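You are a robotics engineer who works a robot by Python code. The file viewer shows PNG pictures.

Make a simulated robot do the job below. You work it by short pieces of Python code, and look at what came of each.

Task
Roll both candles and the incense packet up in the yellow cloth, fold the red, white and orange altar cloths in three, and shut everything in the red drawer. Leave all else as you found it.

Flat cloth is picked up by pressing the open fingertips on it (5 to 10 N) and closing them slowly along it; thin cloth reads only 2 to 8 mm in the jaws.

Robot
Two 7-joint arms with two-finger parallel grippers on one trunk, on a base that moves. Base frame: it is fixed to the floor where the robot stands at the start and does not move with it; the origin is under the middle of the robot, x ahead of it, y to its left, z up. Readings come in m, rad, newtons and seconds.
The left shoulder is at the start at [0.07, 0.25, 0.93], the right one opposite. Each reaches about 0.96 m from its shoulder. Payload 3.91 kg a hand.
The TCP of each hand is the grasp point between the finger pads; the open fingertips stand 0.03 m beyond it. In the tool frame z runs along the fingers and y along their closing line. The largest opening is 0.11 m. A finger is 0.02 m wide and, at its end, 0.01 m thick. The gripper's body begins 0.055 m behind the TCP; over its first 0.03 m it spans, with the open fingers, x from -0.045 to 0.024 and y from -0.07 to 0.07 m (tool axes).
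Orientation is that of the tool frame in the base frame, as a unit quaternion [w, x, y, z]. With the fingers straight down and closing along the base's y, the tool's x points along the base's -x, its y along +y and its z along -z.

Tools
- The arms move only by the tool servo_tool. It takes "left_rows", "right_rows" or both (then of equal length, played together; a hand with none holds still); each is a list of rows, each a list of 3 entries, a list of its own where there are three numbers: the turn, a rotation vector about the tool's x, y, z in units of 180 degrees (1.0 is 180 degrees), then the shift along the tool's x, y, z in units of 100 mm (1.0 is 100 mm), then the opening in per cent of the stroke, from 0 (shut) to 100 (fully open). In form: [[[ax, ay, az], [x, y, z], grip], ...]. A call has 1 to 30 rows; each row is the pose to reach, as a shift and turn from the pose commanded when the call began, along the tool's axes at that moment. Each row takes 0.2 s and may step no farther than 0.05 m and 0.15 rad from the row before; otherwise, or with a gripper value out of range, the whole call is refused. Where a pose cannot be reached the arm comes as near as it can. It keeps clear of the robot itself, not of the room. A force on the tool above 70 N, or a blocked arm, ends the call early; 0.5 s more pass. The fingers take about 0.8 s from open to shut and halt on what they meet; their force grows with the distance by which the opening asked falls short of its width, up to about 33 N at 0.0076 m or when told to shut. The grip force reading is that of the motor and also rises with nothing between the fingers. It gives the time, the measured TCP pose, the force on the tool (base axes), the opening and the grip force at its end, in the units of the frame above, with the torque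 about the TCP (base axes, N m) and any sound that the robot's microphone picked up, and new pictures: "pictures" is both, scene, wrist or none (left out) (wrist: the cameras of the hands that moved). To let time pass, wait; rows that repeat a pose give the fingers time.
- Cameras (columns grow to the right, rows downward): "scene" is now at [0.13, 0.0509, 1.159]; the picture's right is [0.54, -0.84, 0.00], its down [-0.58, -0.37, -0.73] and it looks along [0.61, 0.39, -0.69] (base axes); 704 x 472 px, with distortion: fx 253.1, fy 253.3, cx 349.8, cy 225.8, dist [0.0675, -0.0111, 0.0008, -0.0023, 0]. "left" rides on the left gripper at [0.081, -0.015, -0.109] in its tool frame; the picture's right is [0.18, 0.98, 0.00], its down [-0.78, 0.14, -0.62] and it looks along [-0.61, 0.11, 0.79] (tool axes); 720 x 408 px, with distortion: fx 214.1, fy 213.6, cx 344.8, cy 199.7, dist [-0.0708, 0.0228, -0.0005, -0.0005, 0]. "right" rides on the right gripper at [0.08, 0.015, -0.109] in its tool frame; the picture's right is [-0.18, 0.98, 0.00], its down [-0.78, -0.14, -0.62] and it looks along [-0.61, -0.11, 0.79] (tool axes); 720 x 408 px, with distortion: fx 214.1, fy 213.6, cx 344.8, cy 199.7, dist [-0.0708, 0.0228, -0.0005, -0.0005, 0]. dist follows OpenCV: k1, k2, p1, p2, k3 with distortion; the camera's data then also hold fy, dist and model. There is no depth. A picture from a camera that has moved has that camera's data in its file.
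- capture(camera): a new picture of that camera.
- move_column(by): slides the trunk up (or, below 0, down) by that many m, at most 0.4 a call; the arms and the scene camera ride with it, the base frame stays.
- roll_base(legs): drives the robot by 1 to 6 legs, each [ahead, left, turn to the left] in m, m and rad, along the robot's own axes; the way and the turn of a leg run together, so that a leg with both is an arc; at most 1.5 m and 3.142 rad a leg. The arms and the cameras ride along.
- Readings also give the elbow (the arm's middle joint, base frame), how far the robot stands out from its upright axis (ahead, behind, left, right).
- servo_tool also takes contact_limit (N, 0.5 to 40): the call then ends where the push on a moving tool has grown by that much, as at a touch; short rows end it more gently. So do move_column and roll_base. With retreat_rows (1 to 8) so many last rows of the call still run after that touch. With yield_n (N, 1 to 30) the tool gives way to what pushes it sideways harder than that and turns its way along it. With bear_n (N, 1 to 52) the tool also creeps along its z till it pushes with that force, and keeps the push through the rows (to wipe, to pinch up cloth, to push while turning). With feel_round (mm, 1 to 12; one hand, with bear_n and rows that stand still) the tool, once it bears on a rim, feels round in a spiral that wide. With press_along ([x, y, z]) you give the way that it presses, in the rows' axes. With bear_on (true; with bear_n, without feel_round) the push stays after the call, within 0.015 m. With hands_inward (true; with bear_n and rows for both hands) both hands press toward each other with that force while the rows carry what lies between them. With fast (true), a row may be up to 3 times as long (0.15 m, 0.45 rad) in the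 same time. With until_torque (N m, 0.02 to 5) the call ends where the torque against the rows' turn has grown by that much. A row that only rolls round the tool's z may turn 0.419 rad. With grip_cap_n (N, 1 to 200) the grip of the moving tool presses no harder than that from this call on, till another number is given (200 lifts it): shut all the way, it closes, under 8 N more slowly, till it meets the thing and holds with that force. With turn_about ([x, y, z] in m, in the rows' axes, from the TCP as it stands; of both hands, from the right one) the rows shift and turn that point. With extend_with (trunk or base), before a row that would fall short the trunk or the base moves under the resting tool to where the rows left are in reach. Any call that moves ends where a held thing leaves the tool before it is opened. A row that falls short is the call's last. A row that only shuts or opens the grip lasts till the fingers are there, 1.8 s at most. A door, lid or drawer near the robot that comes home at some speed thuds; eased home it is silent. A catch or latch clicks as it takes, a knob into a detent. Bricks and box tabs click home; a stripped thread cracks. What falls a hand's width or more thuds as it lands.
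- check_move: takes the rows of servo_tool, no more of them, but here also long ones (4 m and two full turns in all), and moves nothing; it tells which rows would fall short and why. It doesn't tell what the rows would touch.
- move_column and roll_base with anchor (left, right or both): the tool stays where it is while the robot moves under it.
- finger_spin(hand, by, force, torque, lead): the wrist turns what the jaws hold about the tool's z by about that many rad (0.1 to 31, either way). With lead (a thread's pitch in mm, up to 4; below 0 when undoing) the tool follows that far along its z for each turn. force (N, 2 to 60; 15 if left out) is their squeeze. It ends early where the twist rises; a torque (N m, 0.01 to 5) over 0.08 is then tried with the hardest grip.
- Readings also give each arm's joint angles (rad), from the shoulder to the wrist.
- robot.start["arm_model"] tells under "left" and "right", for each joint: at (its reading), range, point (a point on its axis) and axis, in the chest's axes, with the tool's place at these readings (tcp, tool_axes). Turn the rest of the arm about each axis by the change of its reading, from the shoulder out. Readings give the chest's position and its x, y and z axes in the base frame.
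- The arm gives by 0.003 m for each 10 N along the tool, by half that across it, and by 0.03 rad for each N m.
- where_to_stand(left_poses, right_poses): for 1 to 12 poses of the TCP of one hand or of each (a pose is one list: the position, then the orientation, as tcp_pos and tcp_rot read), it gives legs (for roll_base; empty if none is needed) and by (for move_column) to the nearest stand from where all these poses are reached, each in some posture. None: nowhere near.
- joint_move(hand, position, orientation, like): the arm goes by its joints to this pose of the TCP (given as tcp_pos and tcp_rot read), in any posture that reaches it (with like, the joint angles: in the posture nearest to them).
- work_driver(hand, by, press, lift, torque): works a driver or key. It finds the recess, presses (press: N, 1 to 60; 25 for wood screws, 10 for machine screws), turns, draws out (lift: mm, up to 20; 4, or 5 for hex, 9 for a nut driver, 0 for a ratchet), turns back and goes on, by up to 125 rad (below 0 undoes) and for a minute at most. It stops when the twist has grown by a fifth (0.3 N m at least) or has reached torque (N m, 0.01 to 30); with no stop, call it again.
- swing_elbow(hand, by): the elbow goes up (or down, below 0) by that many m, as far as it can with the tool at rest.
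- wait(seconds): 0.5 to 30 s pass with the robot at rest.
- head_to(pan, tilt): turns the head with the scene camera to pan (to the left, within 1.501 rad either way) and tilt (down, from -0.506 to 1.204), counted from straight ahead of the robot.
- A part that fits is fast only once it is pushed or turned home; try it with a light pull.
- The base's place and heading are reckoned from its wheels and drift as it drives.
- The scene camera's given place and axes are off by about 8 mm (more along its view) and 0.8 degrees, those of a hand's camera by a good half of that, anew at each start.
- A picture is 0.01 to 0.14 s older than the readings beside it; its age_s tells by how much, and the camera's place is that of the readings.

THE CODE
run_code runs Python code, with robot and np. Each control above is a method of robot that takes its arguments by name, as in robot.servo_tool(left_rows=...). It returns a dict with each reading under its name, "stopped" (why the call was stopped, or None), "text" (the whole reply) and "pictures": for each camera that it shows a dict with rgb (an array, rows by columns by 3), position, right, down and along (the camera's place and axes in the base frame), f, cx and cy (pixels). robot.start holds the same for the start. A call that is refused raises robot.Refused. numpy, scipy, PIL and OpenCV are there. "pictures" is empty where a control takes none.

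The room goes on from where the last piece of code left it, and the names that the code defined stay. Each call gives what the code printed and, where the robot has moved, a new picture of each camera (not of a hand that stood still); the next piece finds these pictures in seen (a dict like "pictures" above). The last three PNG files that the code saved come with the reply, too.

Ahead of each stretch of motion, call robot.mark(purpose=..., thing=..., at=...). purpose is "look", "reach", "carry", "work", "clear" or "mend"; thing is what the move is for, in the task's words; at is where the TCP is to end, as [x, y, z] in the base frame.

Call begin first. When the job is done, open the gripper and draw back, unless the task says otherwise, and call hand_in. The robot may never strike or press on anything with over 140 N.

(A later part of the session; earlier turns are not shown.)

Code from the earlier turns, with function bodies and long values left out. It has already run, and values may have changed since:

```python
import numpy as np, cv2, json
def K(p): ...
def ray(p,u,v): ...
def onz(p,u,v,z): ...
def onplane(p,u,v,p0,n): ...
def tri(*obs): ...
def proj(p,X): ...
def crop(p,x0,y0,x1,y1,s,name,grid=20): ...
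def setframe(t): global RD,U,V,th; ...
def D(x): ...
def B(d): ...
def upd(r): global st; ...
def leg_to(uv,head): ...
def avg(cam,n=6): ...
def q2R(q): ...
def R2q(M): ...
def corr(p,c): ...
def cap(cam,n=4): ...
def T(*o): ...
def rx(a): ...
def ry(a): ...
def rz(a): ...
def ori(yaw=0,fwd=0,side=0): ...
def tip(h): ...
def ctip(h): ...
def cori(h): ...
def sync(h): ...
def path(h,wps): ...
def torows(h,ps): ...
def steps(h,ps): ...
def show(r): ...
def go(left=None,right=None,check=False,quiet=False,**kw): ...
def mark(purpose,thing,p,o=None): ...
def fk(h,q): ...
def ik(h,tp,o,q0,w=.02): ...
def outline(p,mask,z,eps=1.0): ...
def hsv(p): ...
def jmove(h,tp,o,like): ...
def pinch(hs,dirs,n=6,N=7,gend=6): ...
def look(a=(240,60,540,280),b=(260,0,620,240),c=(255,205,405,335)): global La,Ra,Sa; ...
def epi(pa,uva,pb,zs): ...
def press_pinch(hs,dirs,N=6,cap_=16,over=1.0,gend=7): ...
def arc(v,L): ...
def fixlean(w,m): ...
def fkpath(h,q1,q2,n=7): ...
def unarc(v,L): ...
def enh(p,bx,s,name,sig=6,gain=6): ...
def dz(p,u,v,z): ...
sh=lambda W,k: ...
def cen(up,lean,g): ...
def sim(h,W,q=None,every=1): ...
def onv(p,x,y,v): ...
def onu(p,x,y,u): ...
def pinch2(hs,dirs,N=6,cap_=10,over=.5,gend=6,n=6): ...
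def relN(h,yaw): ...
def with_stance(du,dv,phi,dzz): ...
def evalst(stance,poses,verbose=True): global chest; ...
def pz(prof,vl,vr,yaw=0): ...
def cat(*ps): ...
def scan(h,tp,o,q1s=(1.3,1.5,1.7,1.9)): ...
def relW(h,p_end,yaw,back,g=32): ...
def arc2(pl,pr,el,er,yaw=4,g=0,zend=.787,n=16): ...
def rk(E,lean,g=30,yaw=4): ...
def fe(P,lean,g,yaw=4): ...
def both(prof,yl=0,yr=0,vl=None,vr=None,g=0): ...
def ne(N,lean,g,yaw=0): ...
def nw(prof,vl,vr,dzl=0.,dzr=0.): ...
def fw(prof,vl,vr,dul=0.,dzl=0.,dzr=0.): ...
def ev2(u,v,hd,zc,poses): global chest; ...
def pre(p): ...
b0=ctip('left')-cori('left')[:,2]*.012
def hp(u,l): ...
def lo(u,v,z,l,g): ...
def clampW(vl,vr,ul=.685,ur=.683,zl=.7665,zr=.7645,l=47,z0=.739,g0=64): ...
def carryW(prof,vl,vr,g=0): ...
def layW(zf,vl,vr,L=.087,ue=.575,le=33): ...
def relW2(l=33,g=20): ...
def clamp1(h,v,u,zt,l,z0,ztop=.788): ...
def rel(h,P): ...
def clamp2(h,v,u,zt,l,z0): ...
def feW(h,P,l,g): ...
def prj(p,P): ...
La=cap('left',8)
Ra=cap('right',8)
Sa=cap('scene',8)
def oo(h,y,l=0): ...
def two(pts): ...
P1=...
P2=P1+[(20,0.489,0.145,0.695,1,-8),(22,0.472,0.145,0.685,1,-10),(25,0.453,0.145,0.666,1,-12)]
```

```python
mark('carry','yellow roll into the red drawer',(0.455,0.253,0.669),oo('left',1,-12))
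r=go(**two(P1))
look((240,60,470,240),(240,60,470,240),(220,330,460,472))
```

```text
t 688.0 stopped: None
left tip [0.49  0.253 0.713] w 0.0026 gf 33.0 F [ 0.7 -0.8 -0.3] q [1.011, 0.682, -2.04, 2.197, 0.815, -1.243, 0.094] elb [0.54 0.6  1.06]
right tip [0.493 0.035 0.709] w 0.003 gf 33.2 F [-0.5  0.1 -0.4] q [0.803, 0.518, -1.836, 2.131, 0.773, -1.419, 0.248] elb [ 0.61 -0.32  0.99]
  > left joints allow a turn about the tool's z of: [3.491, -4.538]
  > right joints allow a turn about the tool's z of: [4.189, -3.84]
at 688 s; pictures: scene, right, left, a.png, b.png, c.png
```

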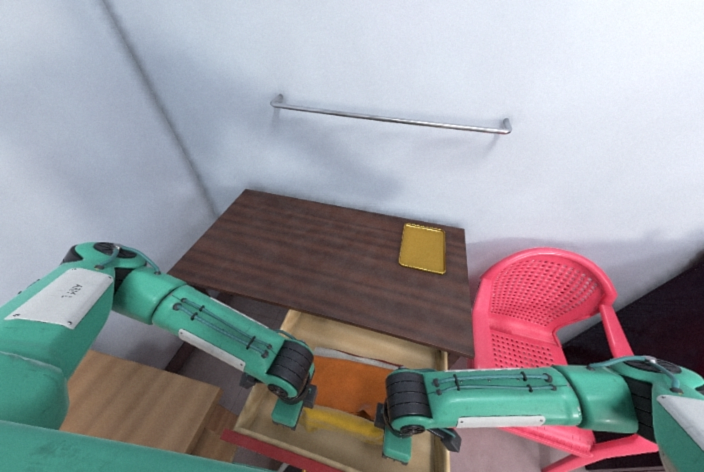

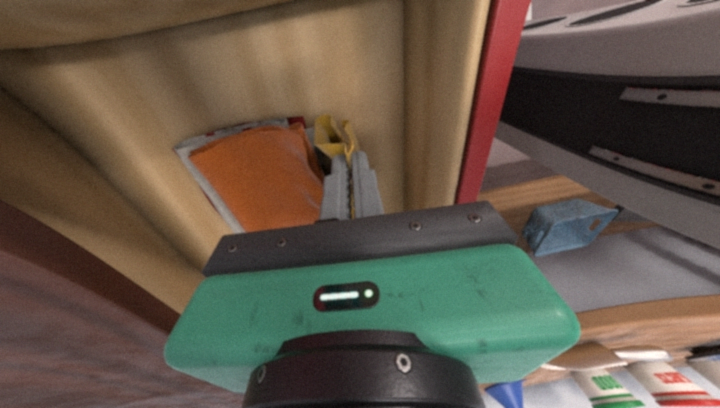

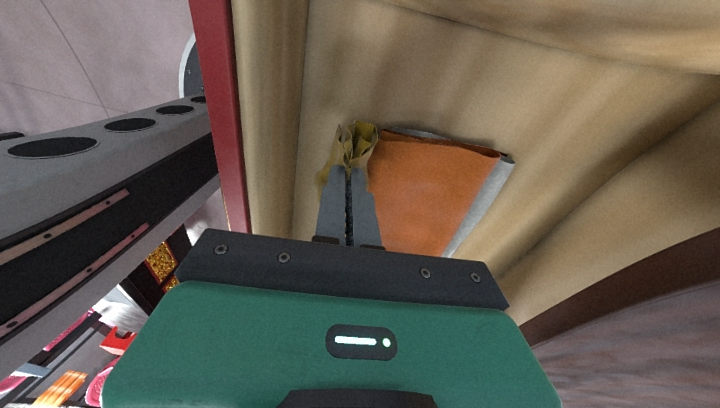

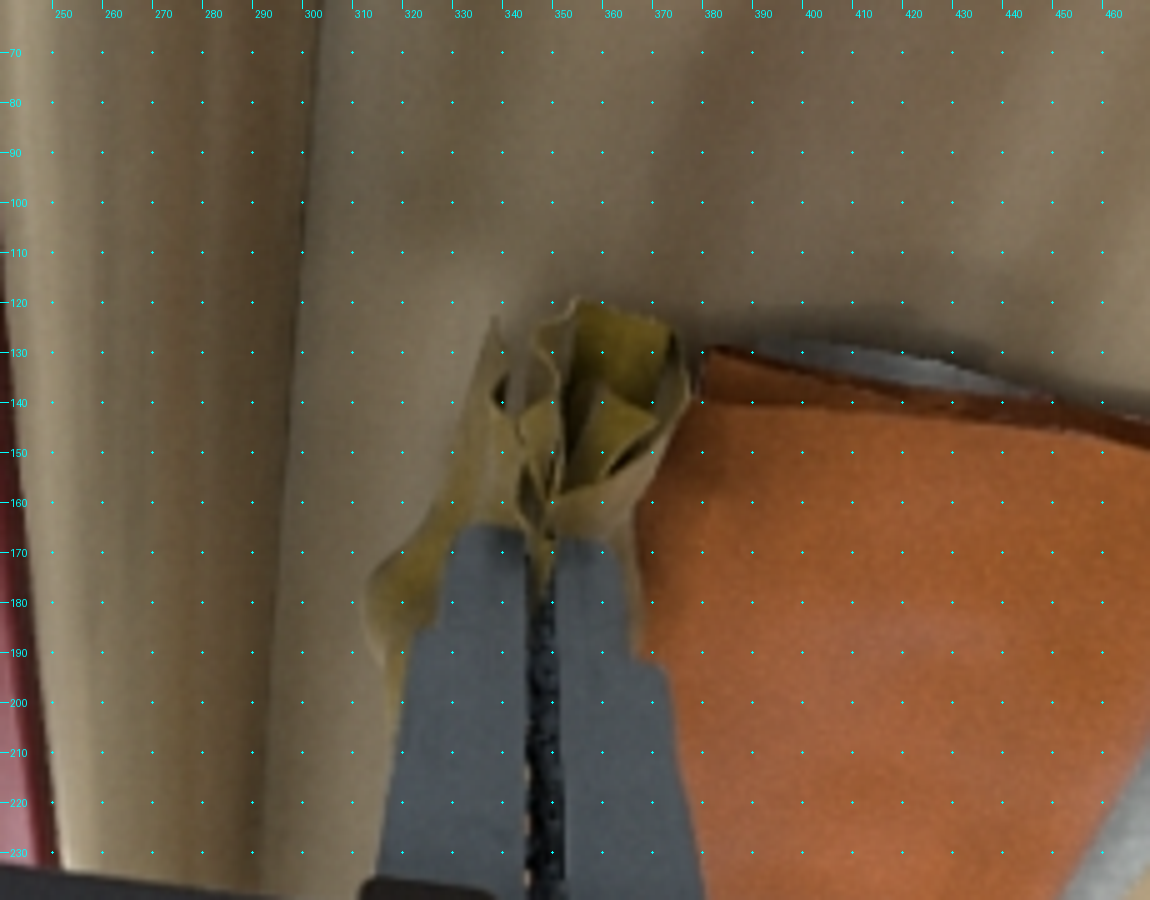

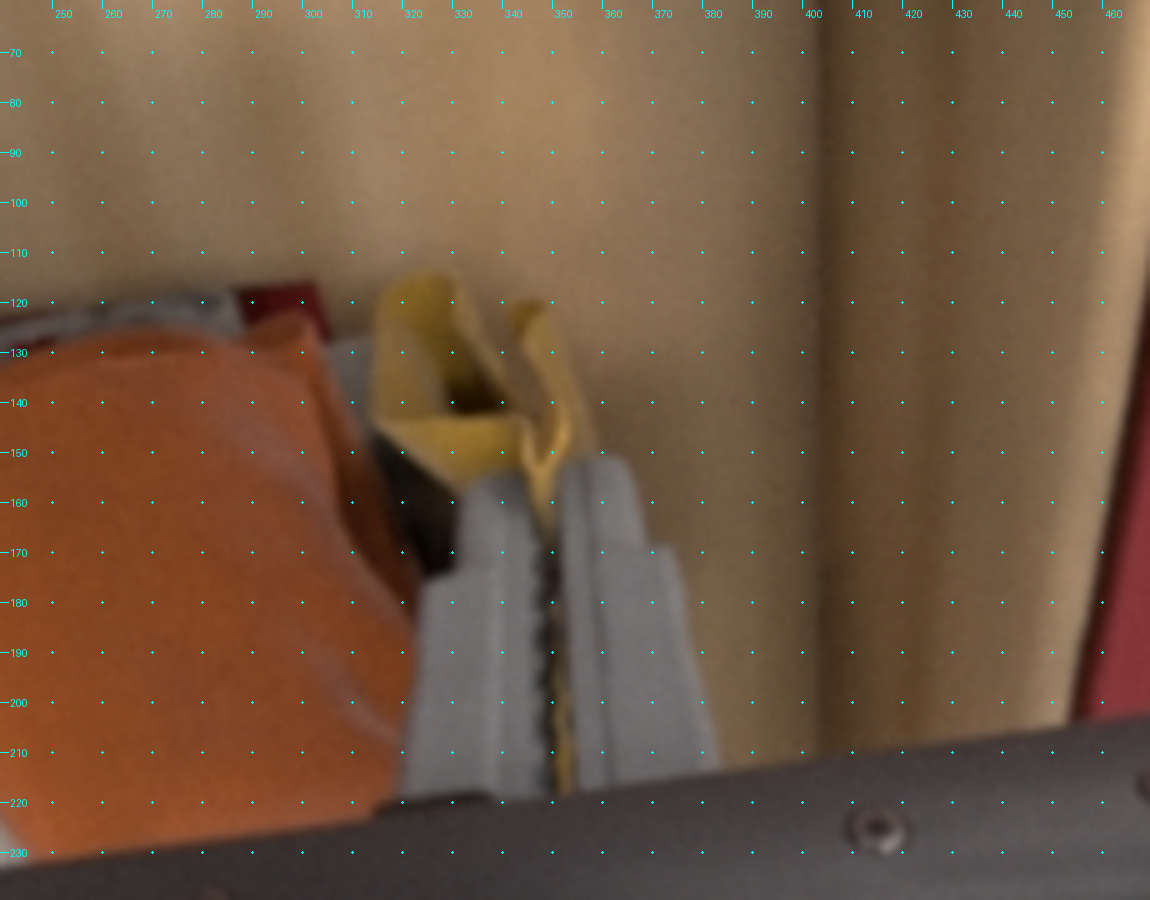

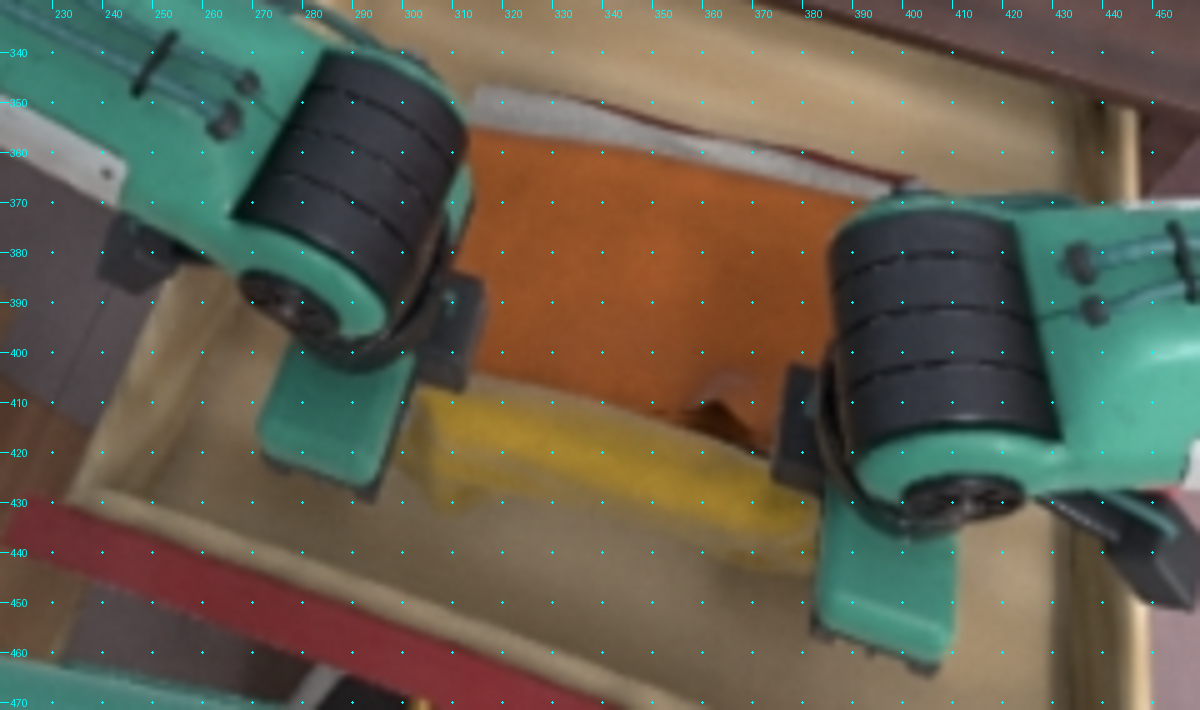

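```python
print('L wall foot',dz(La,300,110,.635),dz(La,294,200,.635),'top',dz(La,251,150,.729),'stack',dz(La,381,129,.645),dz(La,378,140,.655))
print('R wall foot',dz(Ra,403,110,.635),dz(Ra,403,200,.635),'top',dz(Ra,457,150,.729),'stack',dz(Ra,303,117,.637),dz(Ra,314,128,.64),dz(Ra,302,125,.655))
print('bag L',onv(La,355,119,.279),onv(La,377,138,.279),onv(La,339,123,.279))
print('bag R',onv(Ra,328,114,.012),onv(Ra,314,143,.012),onv(Ra,347,120,.012))
```

```text
L wall foot [0.432 0.269 0.635] [0.433 0.153 0.635] top [0.428 0.265 0.729] stack [0.515 0.272 0.645] [0.514 0.265 0.655]
R wall foot [0.424 0.029 0.635] [0.424 0.151 0.635] top [0.417 0.034 0.729] stack [0.527 0.016 0.637] [0.518 0.028 0.64 ] [0.527 0.018 0.655]
bag L [0.489 0.279 0.656] [0.509 0.279 0.691] [0.477 0.279 0.678]
bag R [0.502 0.012 0.659] [0.515 0.012 0.721] [0.488 0.012 0.687]
at 688 s; pictures: none, as the robot has not moved
```

```python
P3=[(2,0.486,0.145,0.697,1,-8),(4,0.481,0.145,0.685,1,-9),(6,0.465,0.145,0.672,1,-11),(8,0.451,0.145,0.659,1,-12)]
go(**two(P3),check=True)
r=go(**two(P3))
look((240,60,470,240),(240,60,470,240),(220,330,460,472))
```

```text
left steps 0.012 0.017
right steps 0.012 0.017
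every row is in reach
t 690.3 stopped: None
left tip [0.448 0.253 0.659] w 0.0026 gf 32.7 F [ 0.9 -0.6 -0.1] q [0.913, 0.646, -2.093, 2.089, 0.796, -1.162, 0.08] elb [0.53 0.59 1.03]
right tip [0.452 0.035 0.656] w 0.003 gf 32.9 F [-0.5 -0.5  0.1] q [0.717, 0.49, -1.888, 2.018, 0.757, -1.321, 0.227] elb [ 0.59 -0.31  0.96]
  > left joints allow a turn about the tool's z of: [3.316, -4.538]
  > right joints allow a turn about the tool's z of: [4.189, -3.665]
at 690 s; pictures: scene, right, left, a.png, b.png, c.png
```

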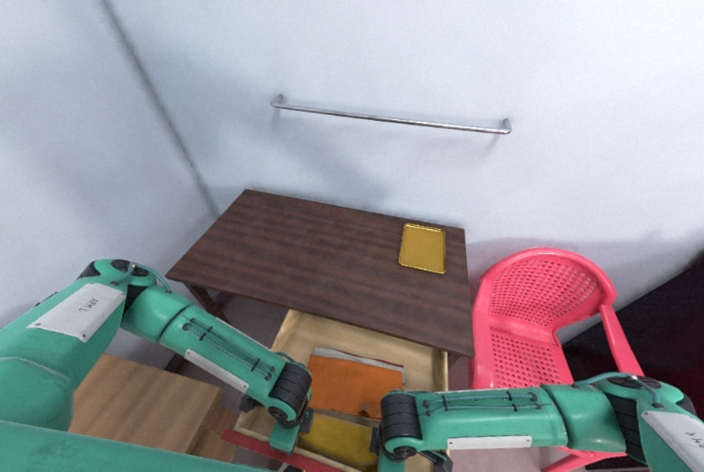

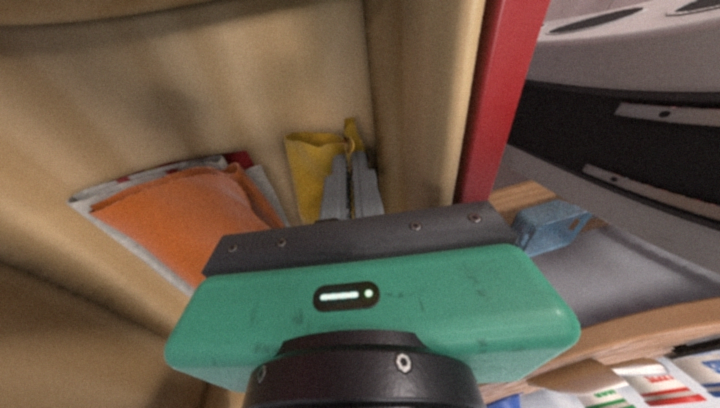

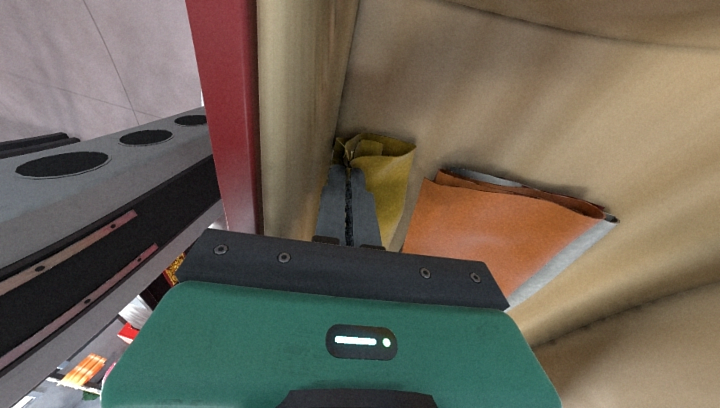

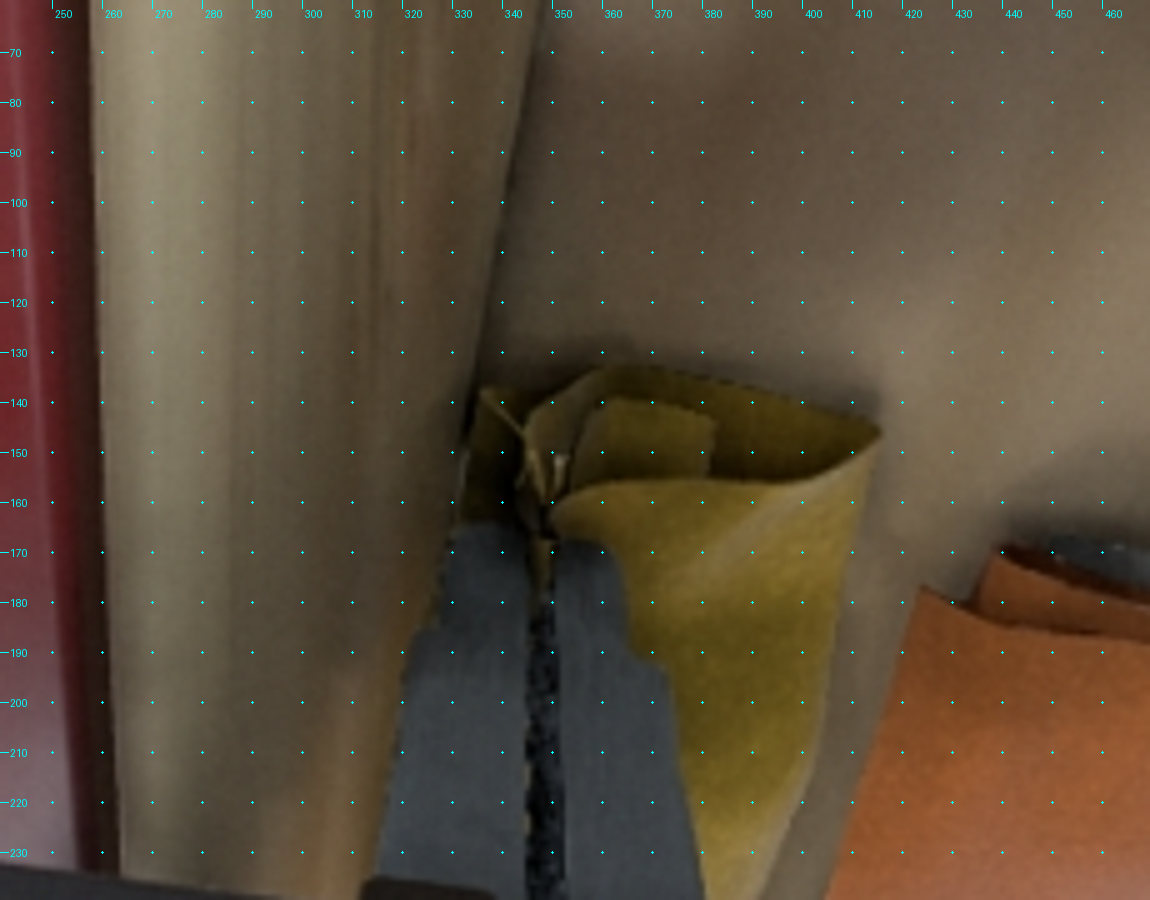

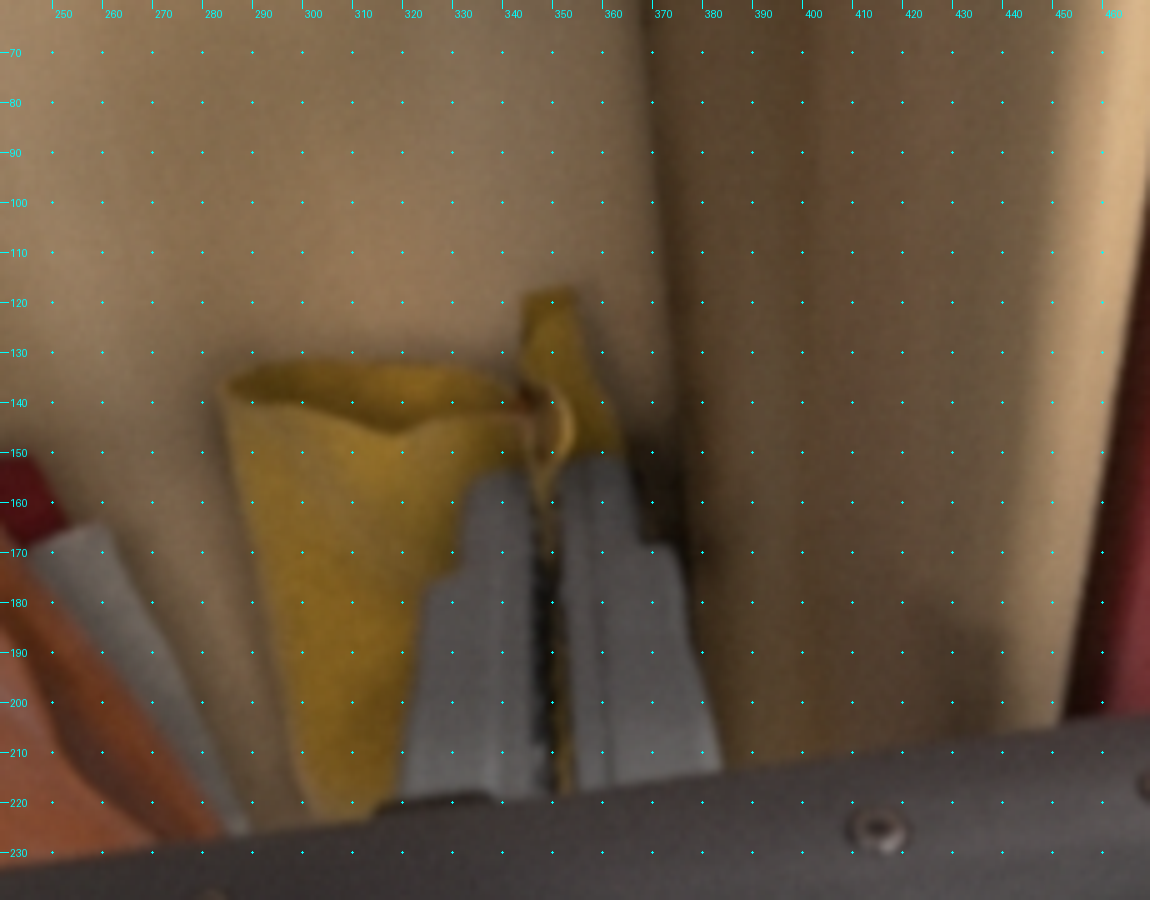

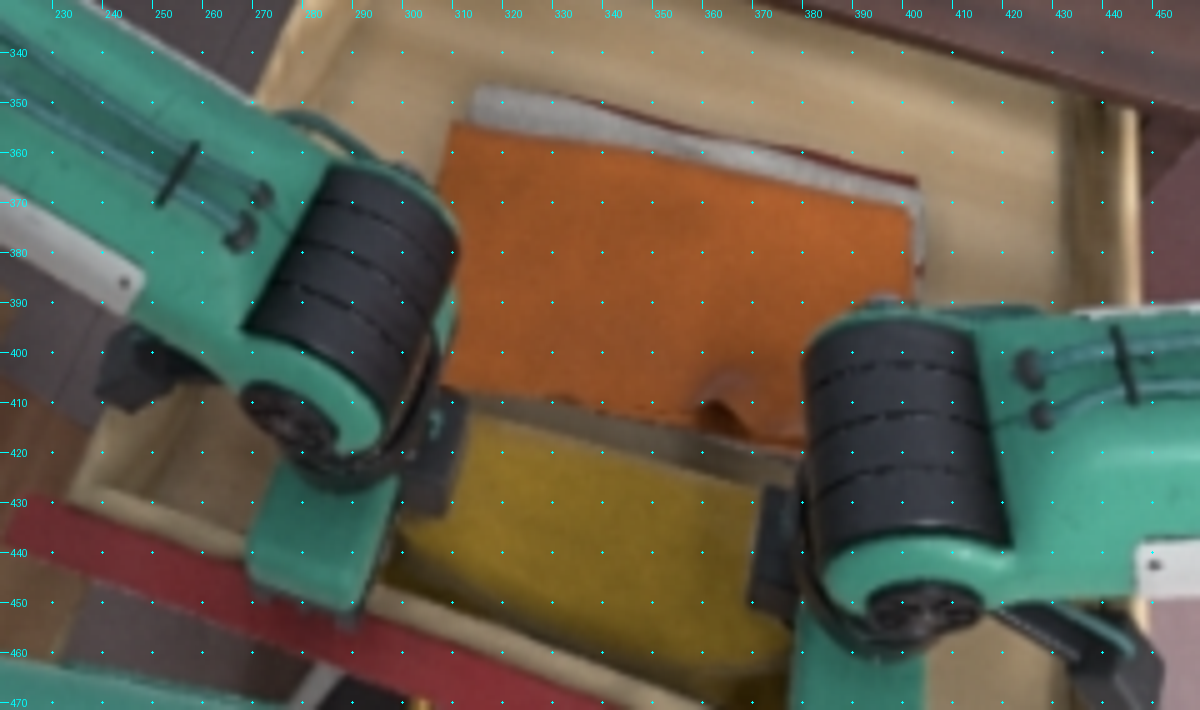

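```python
mark('clear','yellow roll',(0.47,0.27,0.77),oo('left',1,-5))
pl,pr=ctip('left'),ctip('right')
r=go(left=[(1,pl+[.001,0,-.004],None,0),(2,pl+[.004,0,-.004],None,14),(3,None,None,14),(5,pl+[.010,.002,.03],None,16),(9,(0.47,0.275,0.775),oo('left',1,-5),20)],
     right=[(1,pr+[0,0,-.004],None,0),(2,pr+[.001,0,-.004],None,14),(3,None,None,14),(5,pr+[.007,-.002,.03],None,16),(9,(0.47,0.0,0.775),oo('right',1,-5),20)])
look((260,80,500,250),(200,80,440,250),(220,330,460,472))
```

```text
t 692.7 stopped: None
left tip [0.47  0.275 0.773] w 0.0204 gf 0.1 F [ 0.5 -0.1  0.1] q [1.086, 0.78, -2.054, 2.4, 0.794, -1.328, 0.155] elb [0.53 0.63 1.09]
right tip [ 0.47  -0.002  0.773] w 0.02 gf 0.1 F [-0.4 -1.1  0.1] q [0.841, 0.613, -1.84, 2.37, 0.747, -1.538, 0.346] elb [ 0.61 -0.35  1.01]
  > left joints allow a turn about the tool's z of: [3.491, -3.84]
  > right joints allow a turn about the tool's z of: [3.491, -4.014]
at 693 s; pictures: scene, right, left, a.png, b.png, c.png
```

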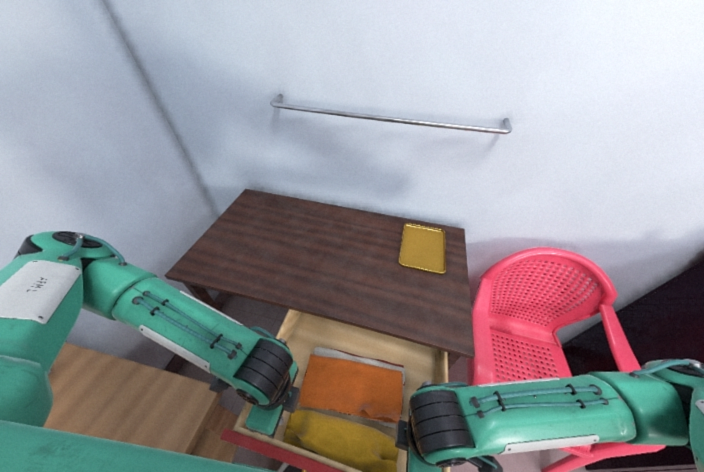

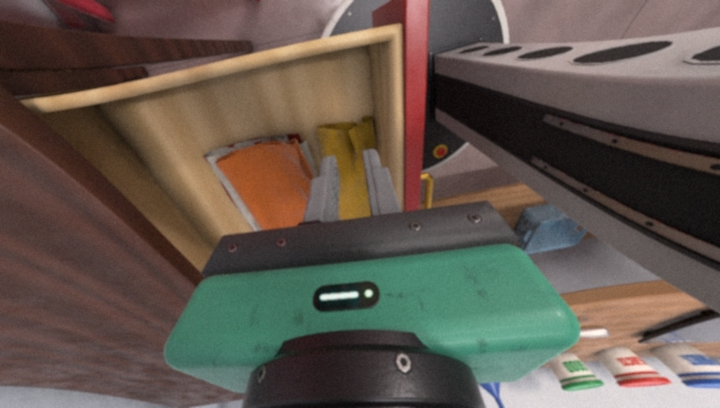

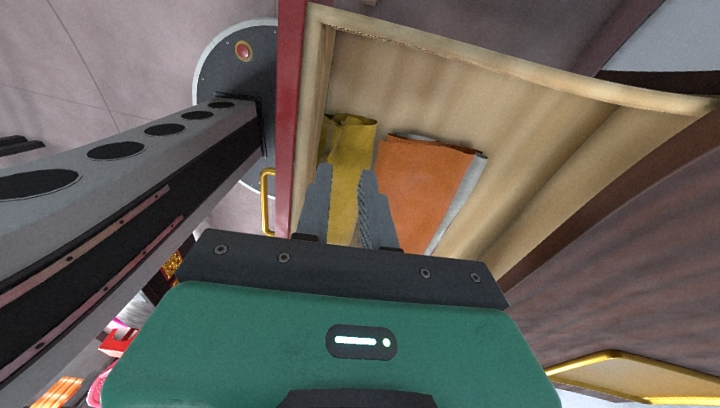

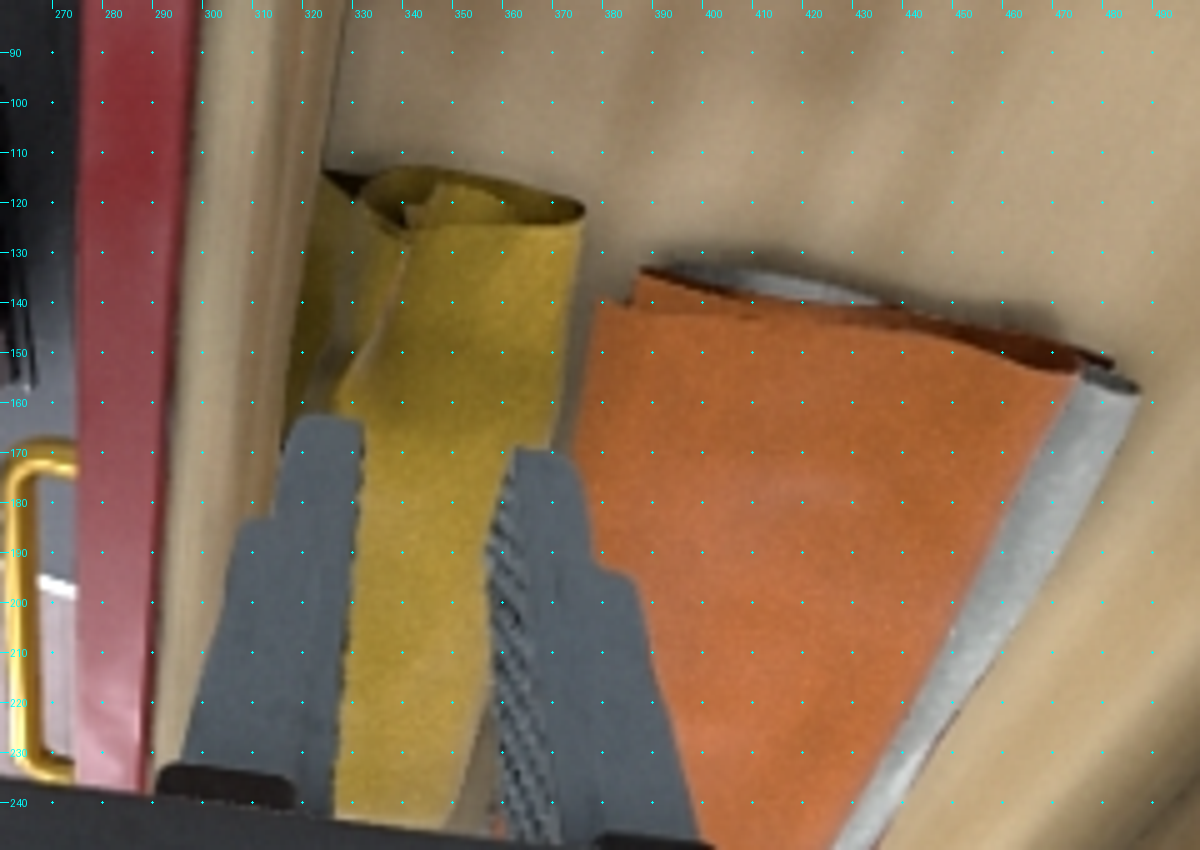

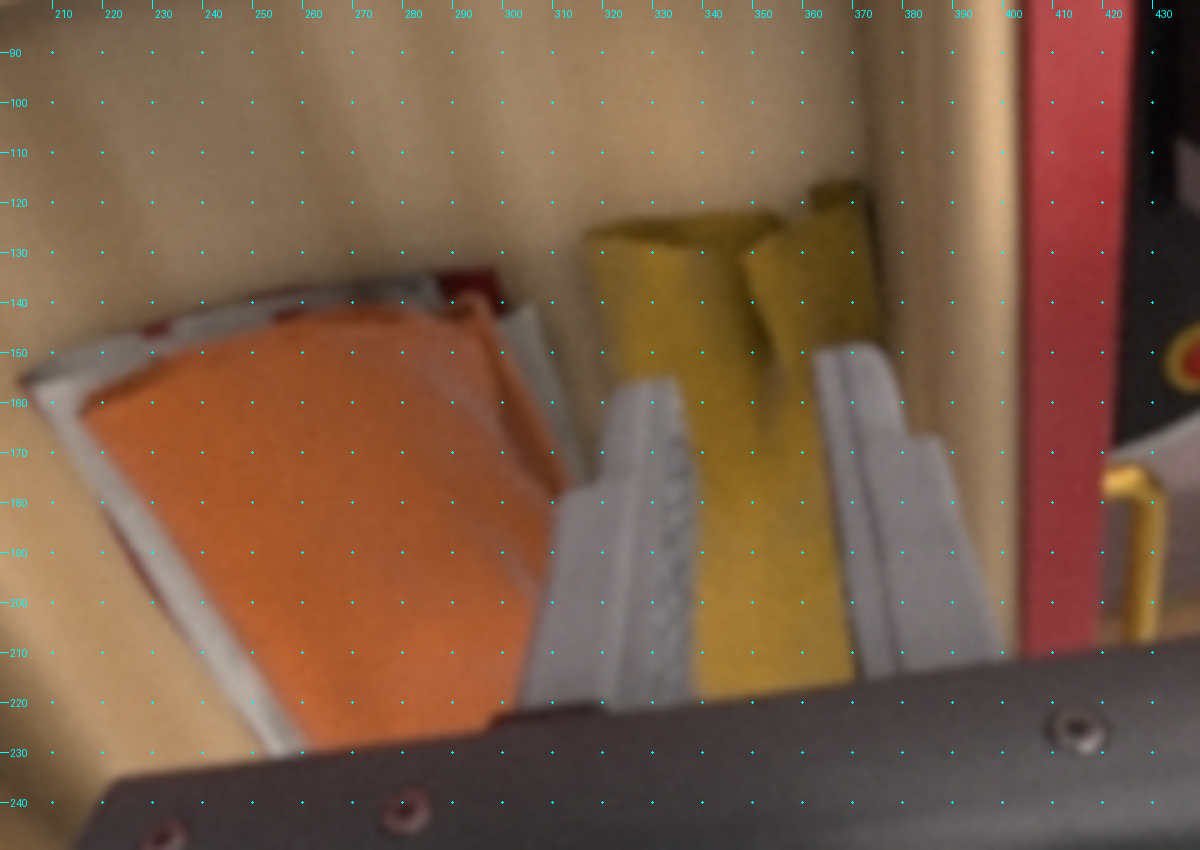

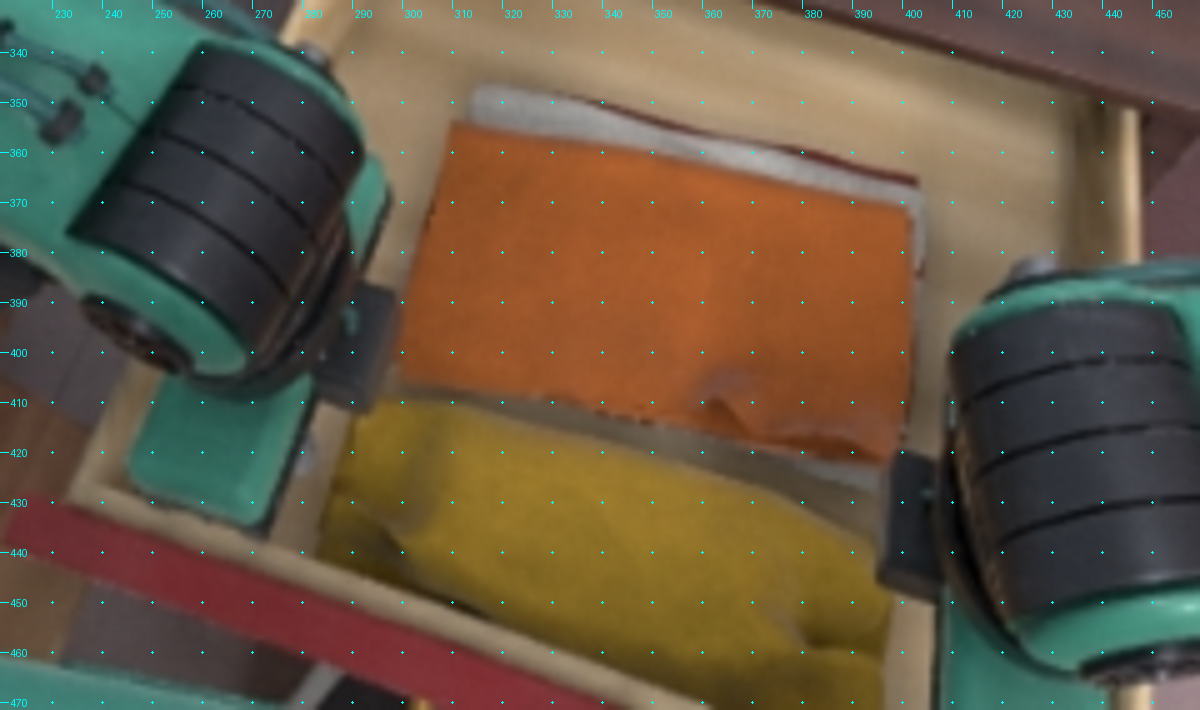

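```python
print(b0)
print('bar L',[dz(La,*p,.684) for p in[(263,180),(264,205),(265.5,228)]],'panel',dz(La,275.5,130,.737),dz(La,274.7,220,.737))
print('bar R',[dz(Ra,*p,.684) for p in[(429.5,182),(427.5,205)]],'panel',dz(Ra,425.5,100,.737),dz(Ra,419.5,200,.737))
print('posts',dz(La,270,171,.684),dz(La,270,233,.684),dz(Ra,424,175,.684))
for u,l in[(0.365,25),(0.365,35),(0.667,45),(0.667,60)]:print(u,l,hp(u,l)[0])
```

```text
[0.599 0.146 0.683]
bar L [array([0.371, 0.19 , 0.684]), array([0.371, 0.147, 0.684]), array([0.371, 0.1  , 0.684])] panel [0.406 0.283 0.737] [0.405 0.176 0.737]
bar R [array([0.363, 0.101, 0.684]), array([0.363, 0.144, 0.684])] panel [ 0.396 -0.025  0.737] [0.397 0.084 0.737]
posts [0.38  0.206 0.684] [0.378 0.091 0.684] [0.371 0.088 0.684]
0.365 25 [0.37  0.146 0.672]
0.365 35 [0.372 0.146 0.673]
0.667 45 [0.675 0.146 0.674]
0.667 60 [0.677 0.146 0.677]
at 693 s; pictures: none, as the robot has not moved
```

```python
p0,o0=hp(0.367,22)
Wl=[(3,(0.43,0.235,0.785),ori(-90,5),22),(7,(0.35,0.155,0.765),ori(-90,18),24),(10,p0-o0[:,2]*.04,o0,24)]
Wr=[(7,(0.47,-0.20,0.87),oo('right',0,0),100)]
go(left=Wl,right=Wr,check=True)
full=Wl+[(13,p0,o0,24),(17,*hp(0.44,28),24),(24,*hp(0.60,42),24),(29,*hp(0.672,45),24)]
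go(left=full,right=Wr,check=True)
q=sim('left',full,every=3)
```

```text
left steps 0.038 0.058
right steps 0.047 0.013
left hand would fall short: row 4, 5, 6, 7 (row 4: the arm would meet the robot's body; short by 0.027 m and 0.052 rad; another posture of the arm reaches the last pose; with extend_with the robot looks for a place from which the rows are in reach)
right hand would fall short: row 3, 4, 5, 6, 7, 8, 9, 10 (row 3: joint 4 at its end (1 is at the shoulder); short by 0.02 m and 0.0 rad; the last pose is in reach with the trunk moved by 0.1 m; with extend_with the robot looks for a place from which the rows are in reach)
left steps 0.038 0.058
right steps 0.047 0.013
left hand would fall short: row 4, 5, 6, 7, 8 (row 4: the arm would meet the robot's body; short by 0.027 m and 0.052 rad; another posture of the arm reaches the last pose; with extend_with the robot looks for a place from which the rows are in reach)
right hand would fall short: row 3, 4, 5, 6, 7, 8, 9, 10, 11, 12, 13, 14, 15, 16, 17, 18, 19, 20, 21, 22, 23, 24, 25, 26, 27, 28, 29 (row 3: joint 4 at its end (1 is at the shoulder); short by 0.02 m and 0.0 rad; the last pose is in reach with the trunk moved by 0.1 m; with extend_with the robot looks for a place from which the rows are in reach)
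l 2 [0.447 0.252 0.782] [ 1.02   0.694 -2.089  2.463  0.6   -1.446  0.309] 0.046 elb [0.541 0.602 1.066] wr [0.445 0.25  0.999]
l 3 [0.43  0.235 0.785] [ 0.987  0.581 -2.136  2.463  0.523 -1.534  0.424] 0.132 elb [0.559 0.566 1.043] wr [0.419 0.226 0.995]
l 4 [0.409 0.215 0.783] [ 0.933  0.453 -2.198  2.463  0.422 -1.652  0.557] 0.141 elb [0.57  0.522 1.013] wr [0.383 0.203 0.991]
l 5 [0.382 0.19  0.779] [ 0.846  0.335 -2.253  2.463  0.309 -1.789  0.659] 0.058 elb [0.565 0.478 0.977] wr [0.339 0.185 0.99 ]
l 6 [0.36  0.167 0.773] [ 0.762  0.242 -2.294  2.434  0.222 -1.895  0.71 ] 0.0 elb [0.551 0.441 0.948] wr [0.303 0.167 0.985]
l 9 [0.353 0.147 0.728] [ 0.697  0.166 -2.371  2.275  0.101 -1.893  0.746] 0.0 elb [0.536 0.411 0.927] wr [0.276 0.147 0.934]
l 12 [0.365 0.146 0.678] [ 0.693  0.175 -2.404  2.139  0.059 -1.769  0.752] 0.0 elb [0.534 0.414 0.926] wr [0.282 0.146 0.882]
l 15 [0.402 0.146 0.672] [ 0.746  0.185 -2.391  2.11   0.054 -1.731  0.736] 0.0 elb [0.549 0.419 0.94 ] wr [0.309 0.146 0.871]
l 18 [0.467 0.146 0.672] [ 0.837  0.201 -2.363  2.074  0.052 -1.678  0.707] 0.0 elb [0.575 0.428 0.966] wr [0.357 0.146 0.863]
l 21 [0.542 0.146 0.673] [ 0.926  0.213 -2.338  2.007  0.037 -1.609  0.68 ] 0.0 elb [0.597 0.434 0.993] wr [0.412 0.146 0.851]
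l 24 [0.608 0.146 0.674] [ 0.987  0.214 -2.324  1.922  0.004 -1.547  0.669] 0.0 elb [0.611 0.436 1.012] wr [0.461 0.146 0.837]
l 27 [0.663 0.146 0.674] [ 1.043  0.219 -2.296  1.844  0.028 -1.449  0.642] 0.0 elb [0.623 0.438 1.031] wr [0.511 0.146 0.833]
at 693 s; pictures: scene
```

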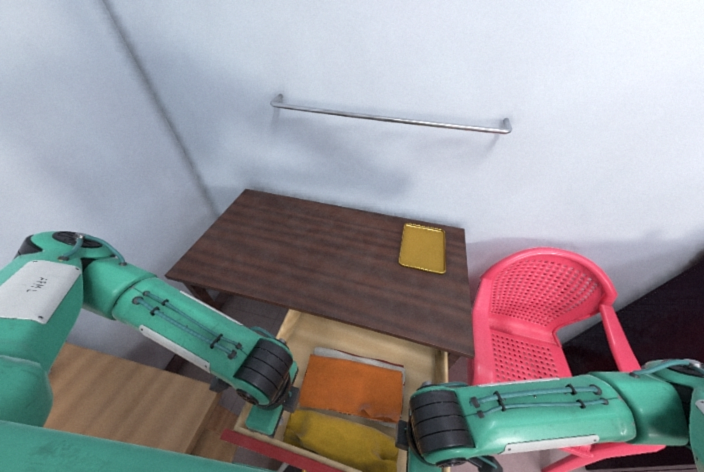

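```python
Wr=[(7,(0.55,-0.22,0.81),oo('right',0,0),100)]
for name,Wl in dict(
 a=[(3,(0.455,0.205,0.764),ori(-90,3),22),(6,(0.405,0.15,0.758),ori(-90,14),24),(8,(0.358,0.146,0.748),ori(-90,20),24),(10,p0-o0[:,2]*.04,o0,24)],
 b=[(3,(0.46,0.19,0.765),ori(-90,5),22),(6,(0.41,0.135,0.758),ori(-90,16),24),(8,(0.358,0.135,0.748),ori(-90,22),24),(10,p0-o0[:,2]*.04+[0,-.008,0],o0,24)]).items():
    print(name);go(left=Wl+[(13,p0,o0,24),(17,*hp(0.44,28),24),(24,*hp(0.60,42),24),(29,*hp(0.672,45),24)],right=Wr,check=True)
    sim('left',Wl,every=2)
sim('right',Wr,every=7)
```

```text
a
left steps 0.03 0.064
right steps 0.05 0.013
every row is in reach
l 2 [0.462 0.232 0.768] [ 1.009  0.64  -2.051  2.399  0.65  -1.43   0.293] 0.0 elb [0.552 0.585 1.056] wr [0.461 0.232 0.988]
l 4 [0.443 0.182 0.762] [ 0.906  0.455 -2.071  2.379  0.489 -1.595  0.442] 0.0 elb [0.565 0.521 1.007] wr [0.417 0.182 0.98 ]
l 6 [0.405 0.15  0.758] [ 0.783  0.296 -2.157  2.36   0.289 -1.79   0.571] 0.0 elb [0.553 0.461 0.958] wr [0.352 0.15  0.971]
l 8 [0.358 0.146 0.748] [ 0.666  0.208 -2.297  2.326  0.09  -1.935  0.663] 0.0 elb [0.524 0.425 0.922] wr [0.283 0.146 0.955]
l 10 [0.357 0.146 0.709] [ 0.647  0.207 -2.349  2.219  0.024 -1.862  0.684] 0.0 elb [0.517 0.425 0.917] wr [0.274 0.146 0.913]
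b
left steps 0.037 0.064
right steps 0.05 0.013
every row is in reach
l 2 [0.465 0.222 0.769] [ 1.     0.605 -2.044  2.394  0.632 -1.456  0.319] 0.0 elb [0.558 0.574 1.05 ] wr [0.459 0.222 0.989]
l 4 [0.449 0.166 0.763] [ 0.899  0.4   -2.062  2.357  0.478 -1.63   0.464] 0.0 elb [0.572 0.501 1.   ] wr [0.416 0.166 0.98 ]
l 6 [0.41  0.135 0.758] [ 0.782  0.244 -2.157  2.332  0.284 -1.818  0.587] 0.0 elb [0.558 0.441 0.955] wr [0.349 0.135 0.969]
l 8 [0.358 0.135 0.748] [ 0.723  0.101 -2.364  2.3    0.154 -1.957  0.783] 0.0 elb [0.548 0.385 0.931] wr [0.276 0.135 0.952]
l 10 [0.357 0.138 0.709] [ 0.711  0.117 -2.408  2.207  0.113 -1.859  0.793] 0.0 elb [0.543 0.392 0.929] wr [0.274 0.138 0.913]
r 4 [ 0.519 -0.133  0.796] [ 0.965  1.077 -1.863  2.463  0.771 -1.33   0.041] 0.033 elb [ 0.538 -0.489  1.117] wr [ 0.53  -0.133  1.014]
r 7 [ 0.55 -0.22  0.81] [ 1.032  1.38  -1.854  2.447  0.835 -1.174 -0.244] 0.0 elb [ 0.454 -0.542  1.185] wr [ 0.55 -0.22  1.03]
at 693 s; pictures: scene
```

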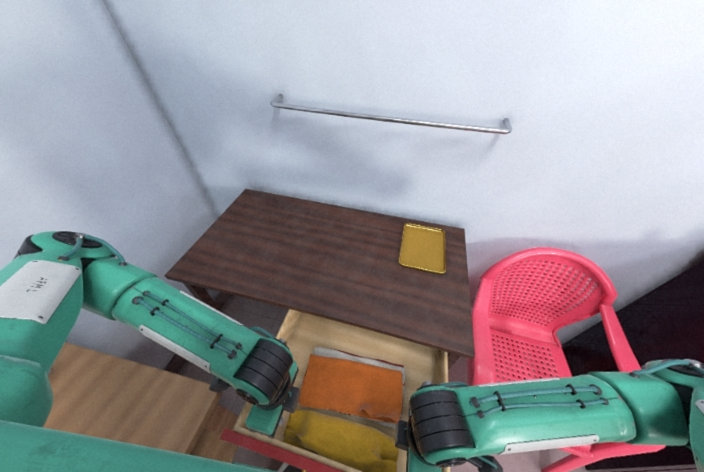

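```python
Wl=[(3,(0.455,0.205,0.765),ori(-90,3),22),(6,(0.405,0.15,0.759),ori(-90,14),24),(8,(0.358,0.146,0.749),ori(-90,20),24),(10,p0-o0[:,2]*.04,o0,24)]
Wr=[(8,(0.575,-0.22,0.81),oo('right',0,0),100)]
go(left=Wl,right=Wr,check=True)
mark('reach','handle of the red drawer',p0,o0)
r=go(left=Wl,right=Wr)
look((260,60,470,240),None,(220,330,460,472))
```

```text
left steps 0.03 0.064
right steps 0.045 0.011
every row is in reach
t 695.8 stopped: None
left tip [0.357 0.146 0.706] w 0.0237 gf 0.2 F [ 0.8 -0.9  0.5] q [0.632, 0.218, -2.335, 2.211, 0.017, -1.862, 0.667] elb [0.51 0.43 0.91]
right tip [ 0.575 -0.221  0.808] w 0.0999 gf 0.3 F [-0.3 -0.7  0.1] q [1.045, 1.358, -1.815, 2.395, 0.897, -1.175, -0.293] elb [ 0.46 -0.54  1.18]
  > left joints allow a turn about the tool's z of: [4.014, -3.665]
  > right joints allow a turn about the tool's z of: [3.316, -2.793]
at 696 s; pictures: scene, right, left, a.png, c.png
```

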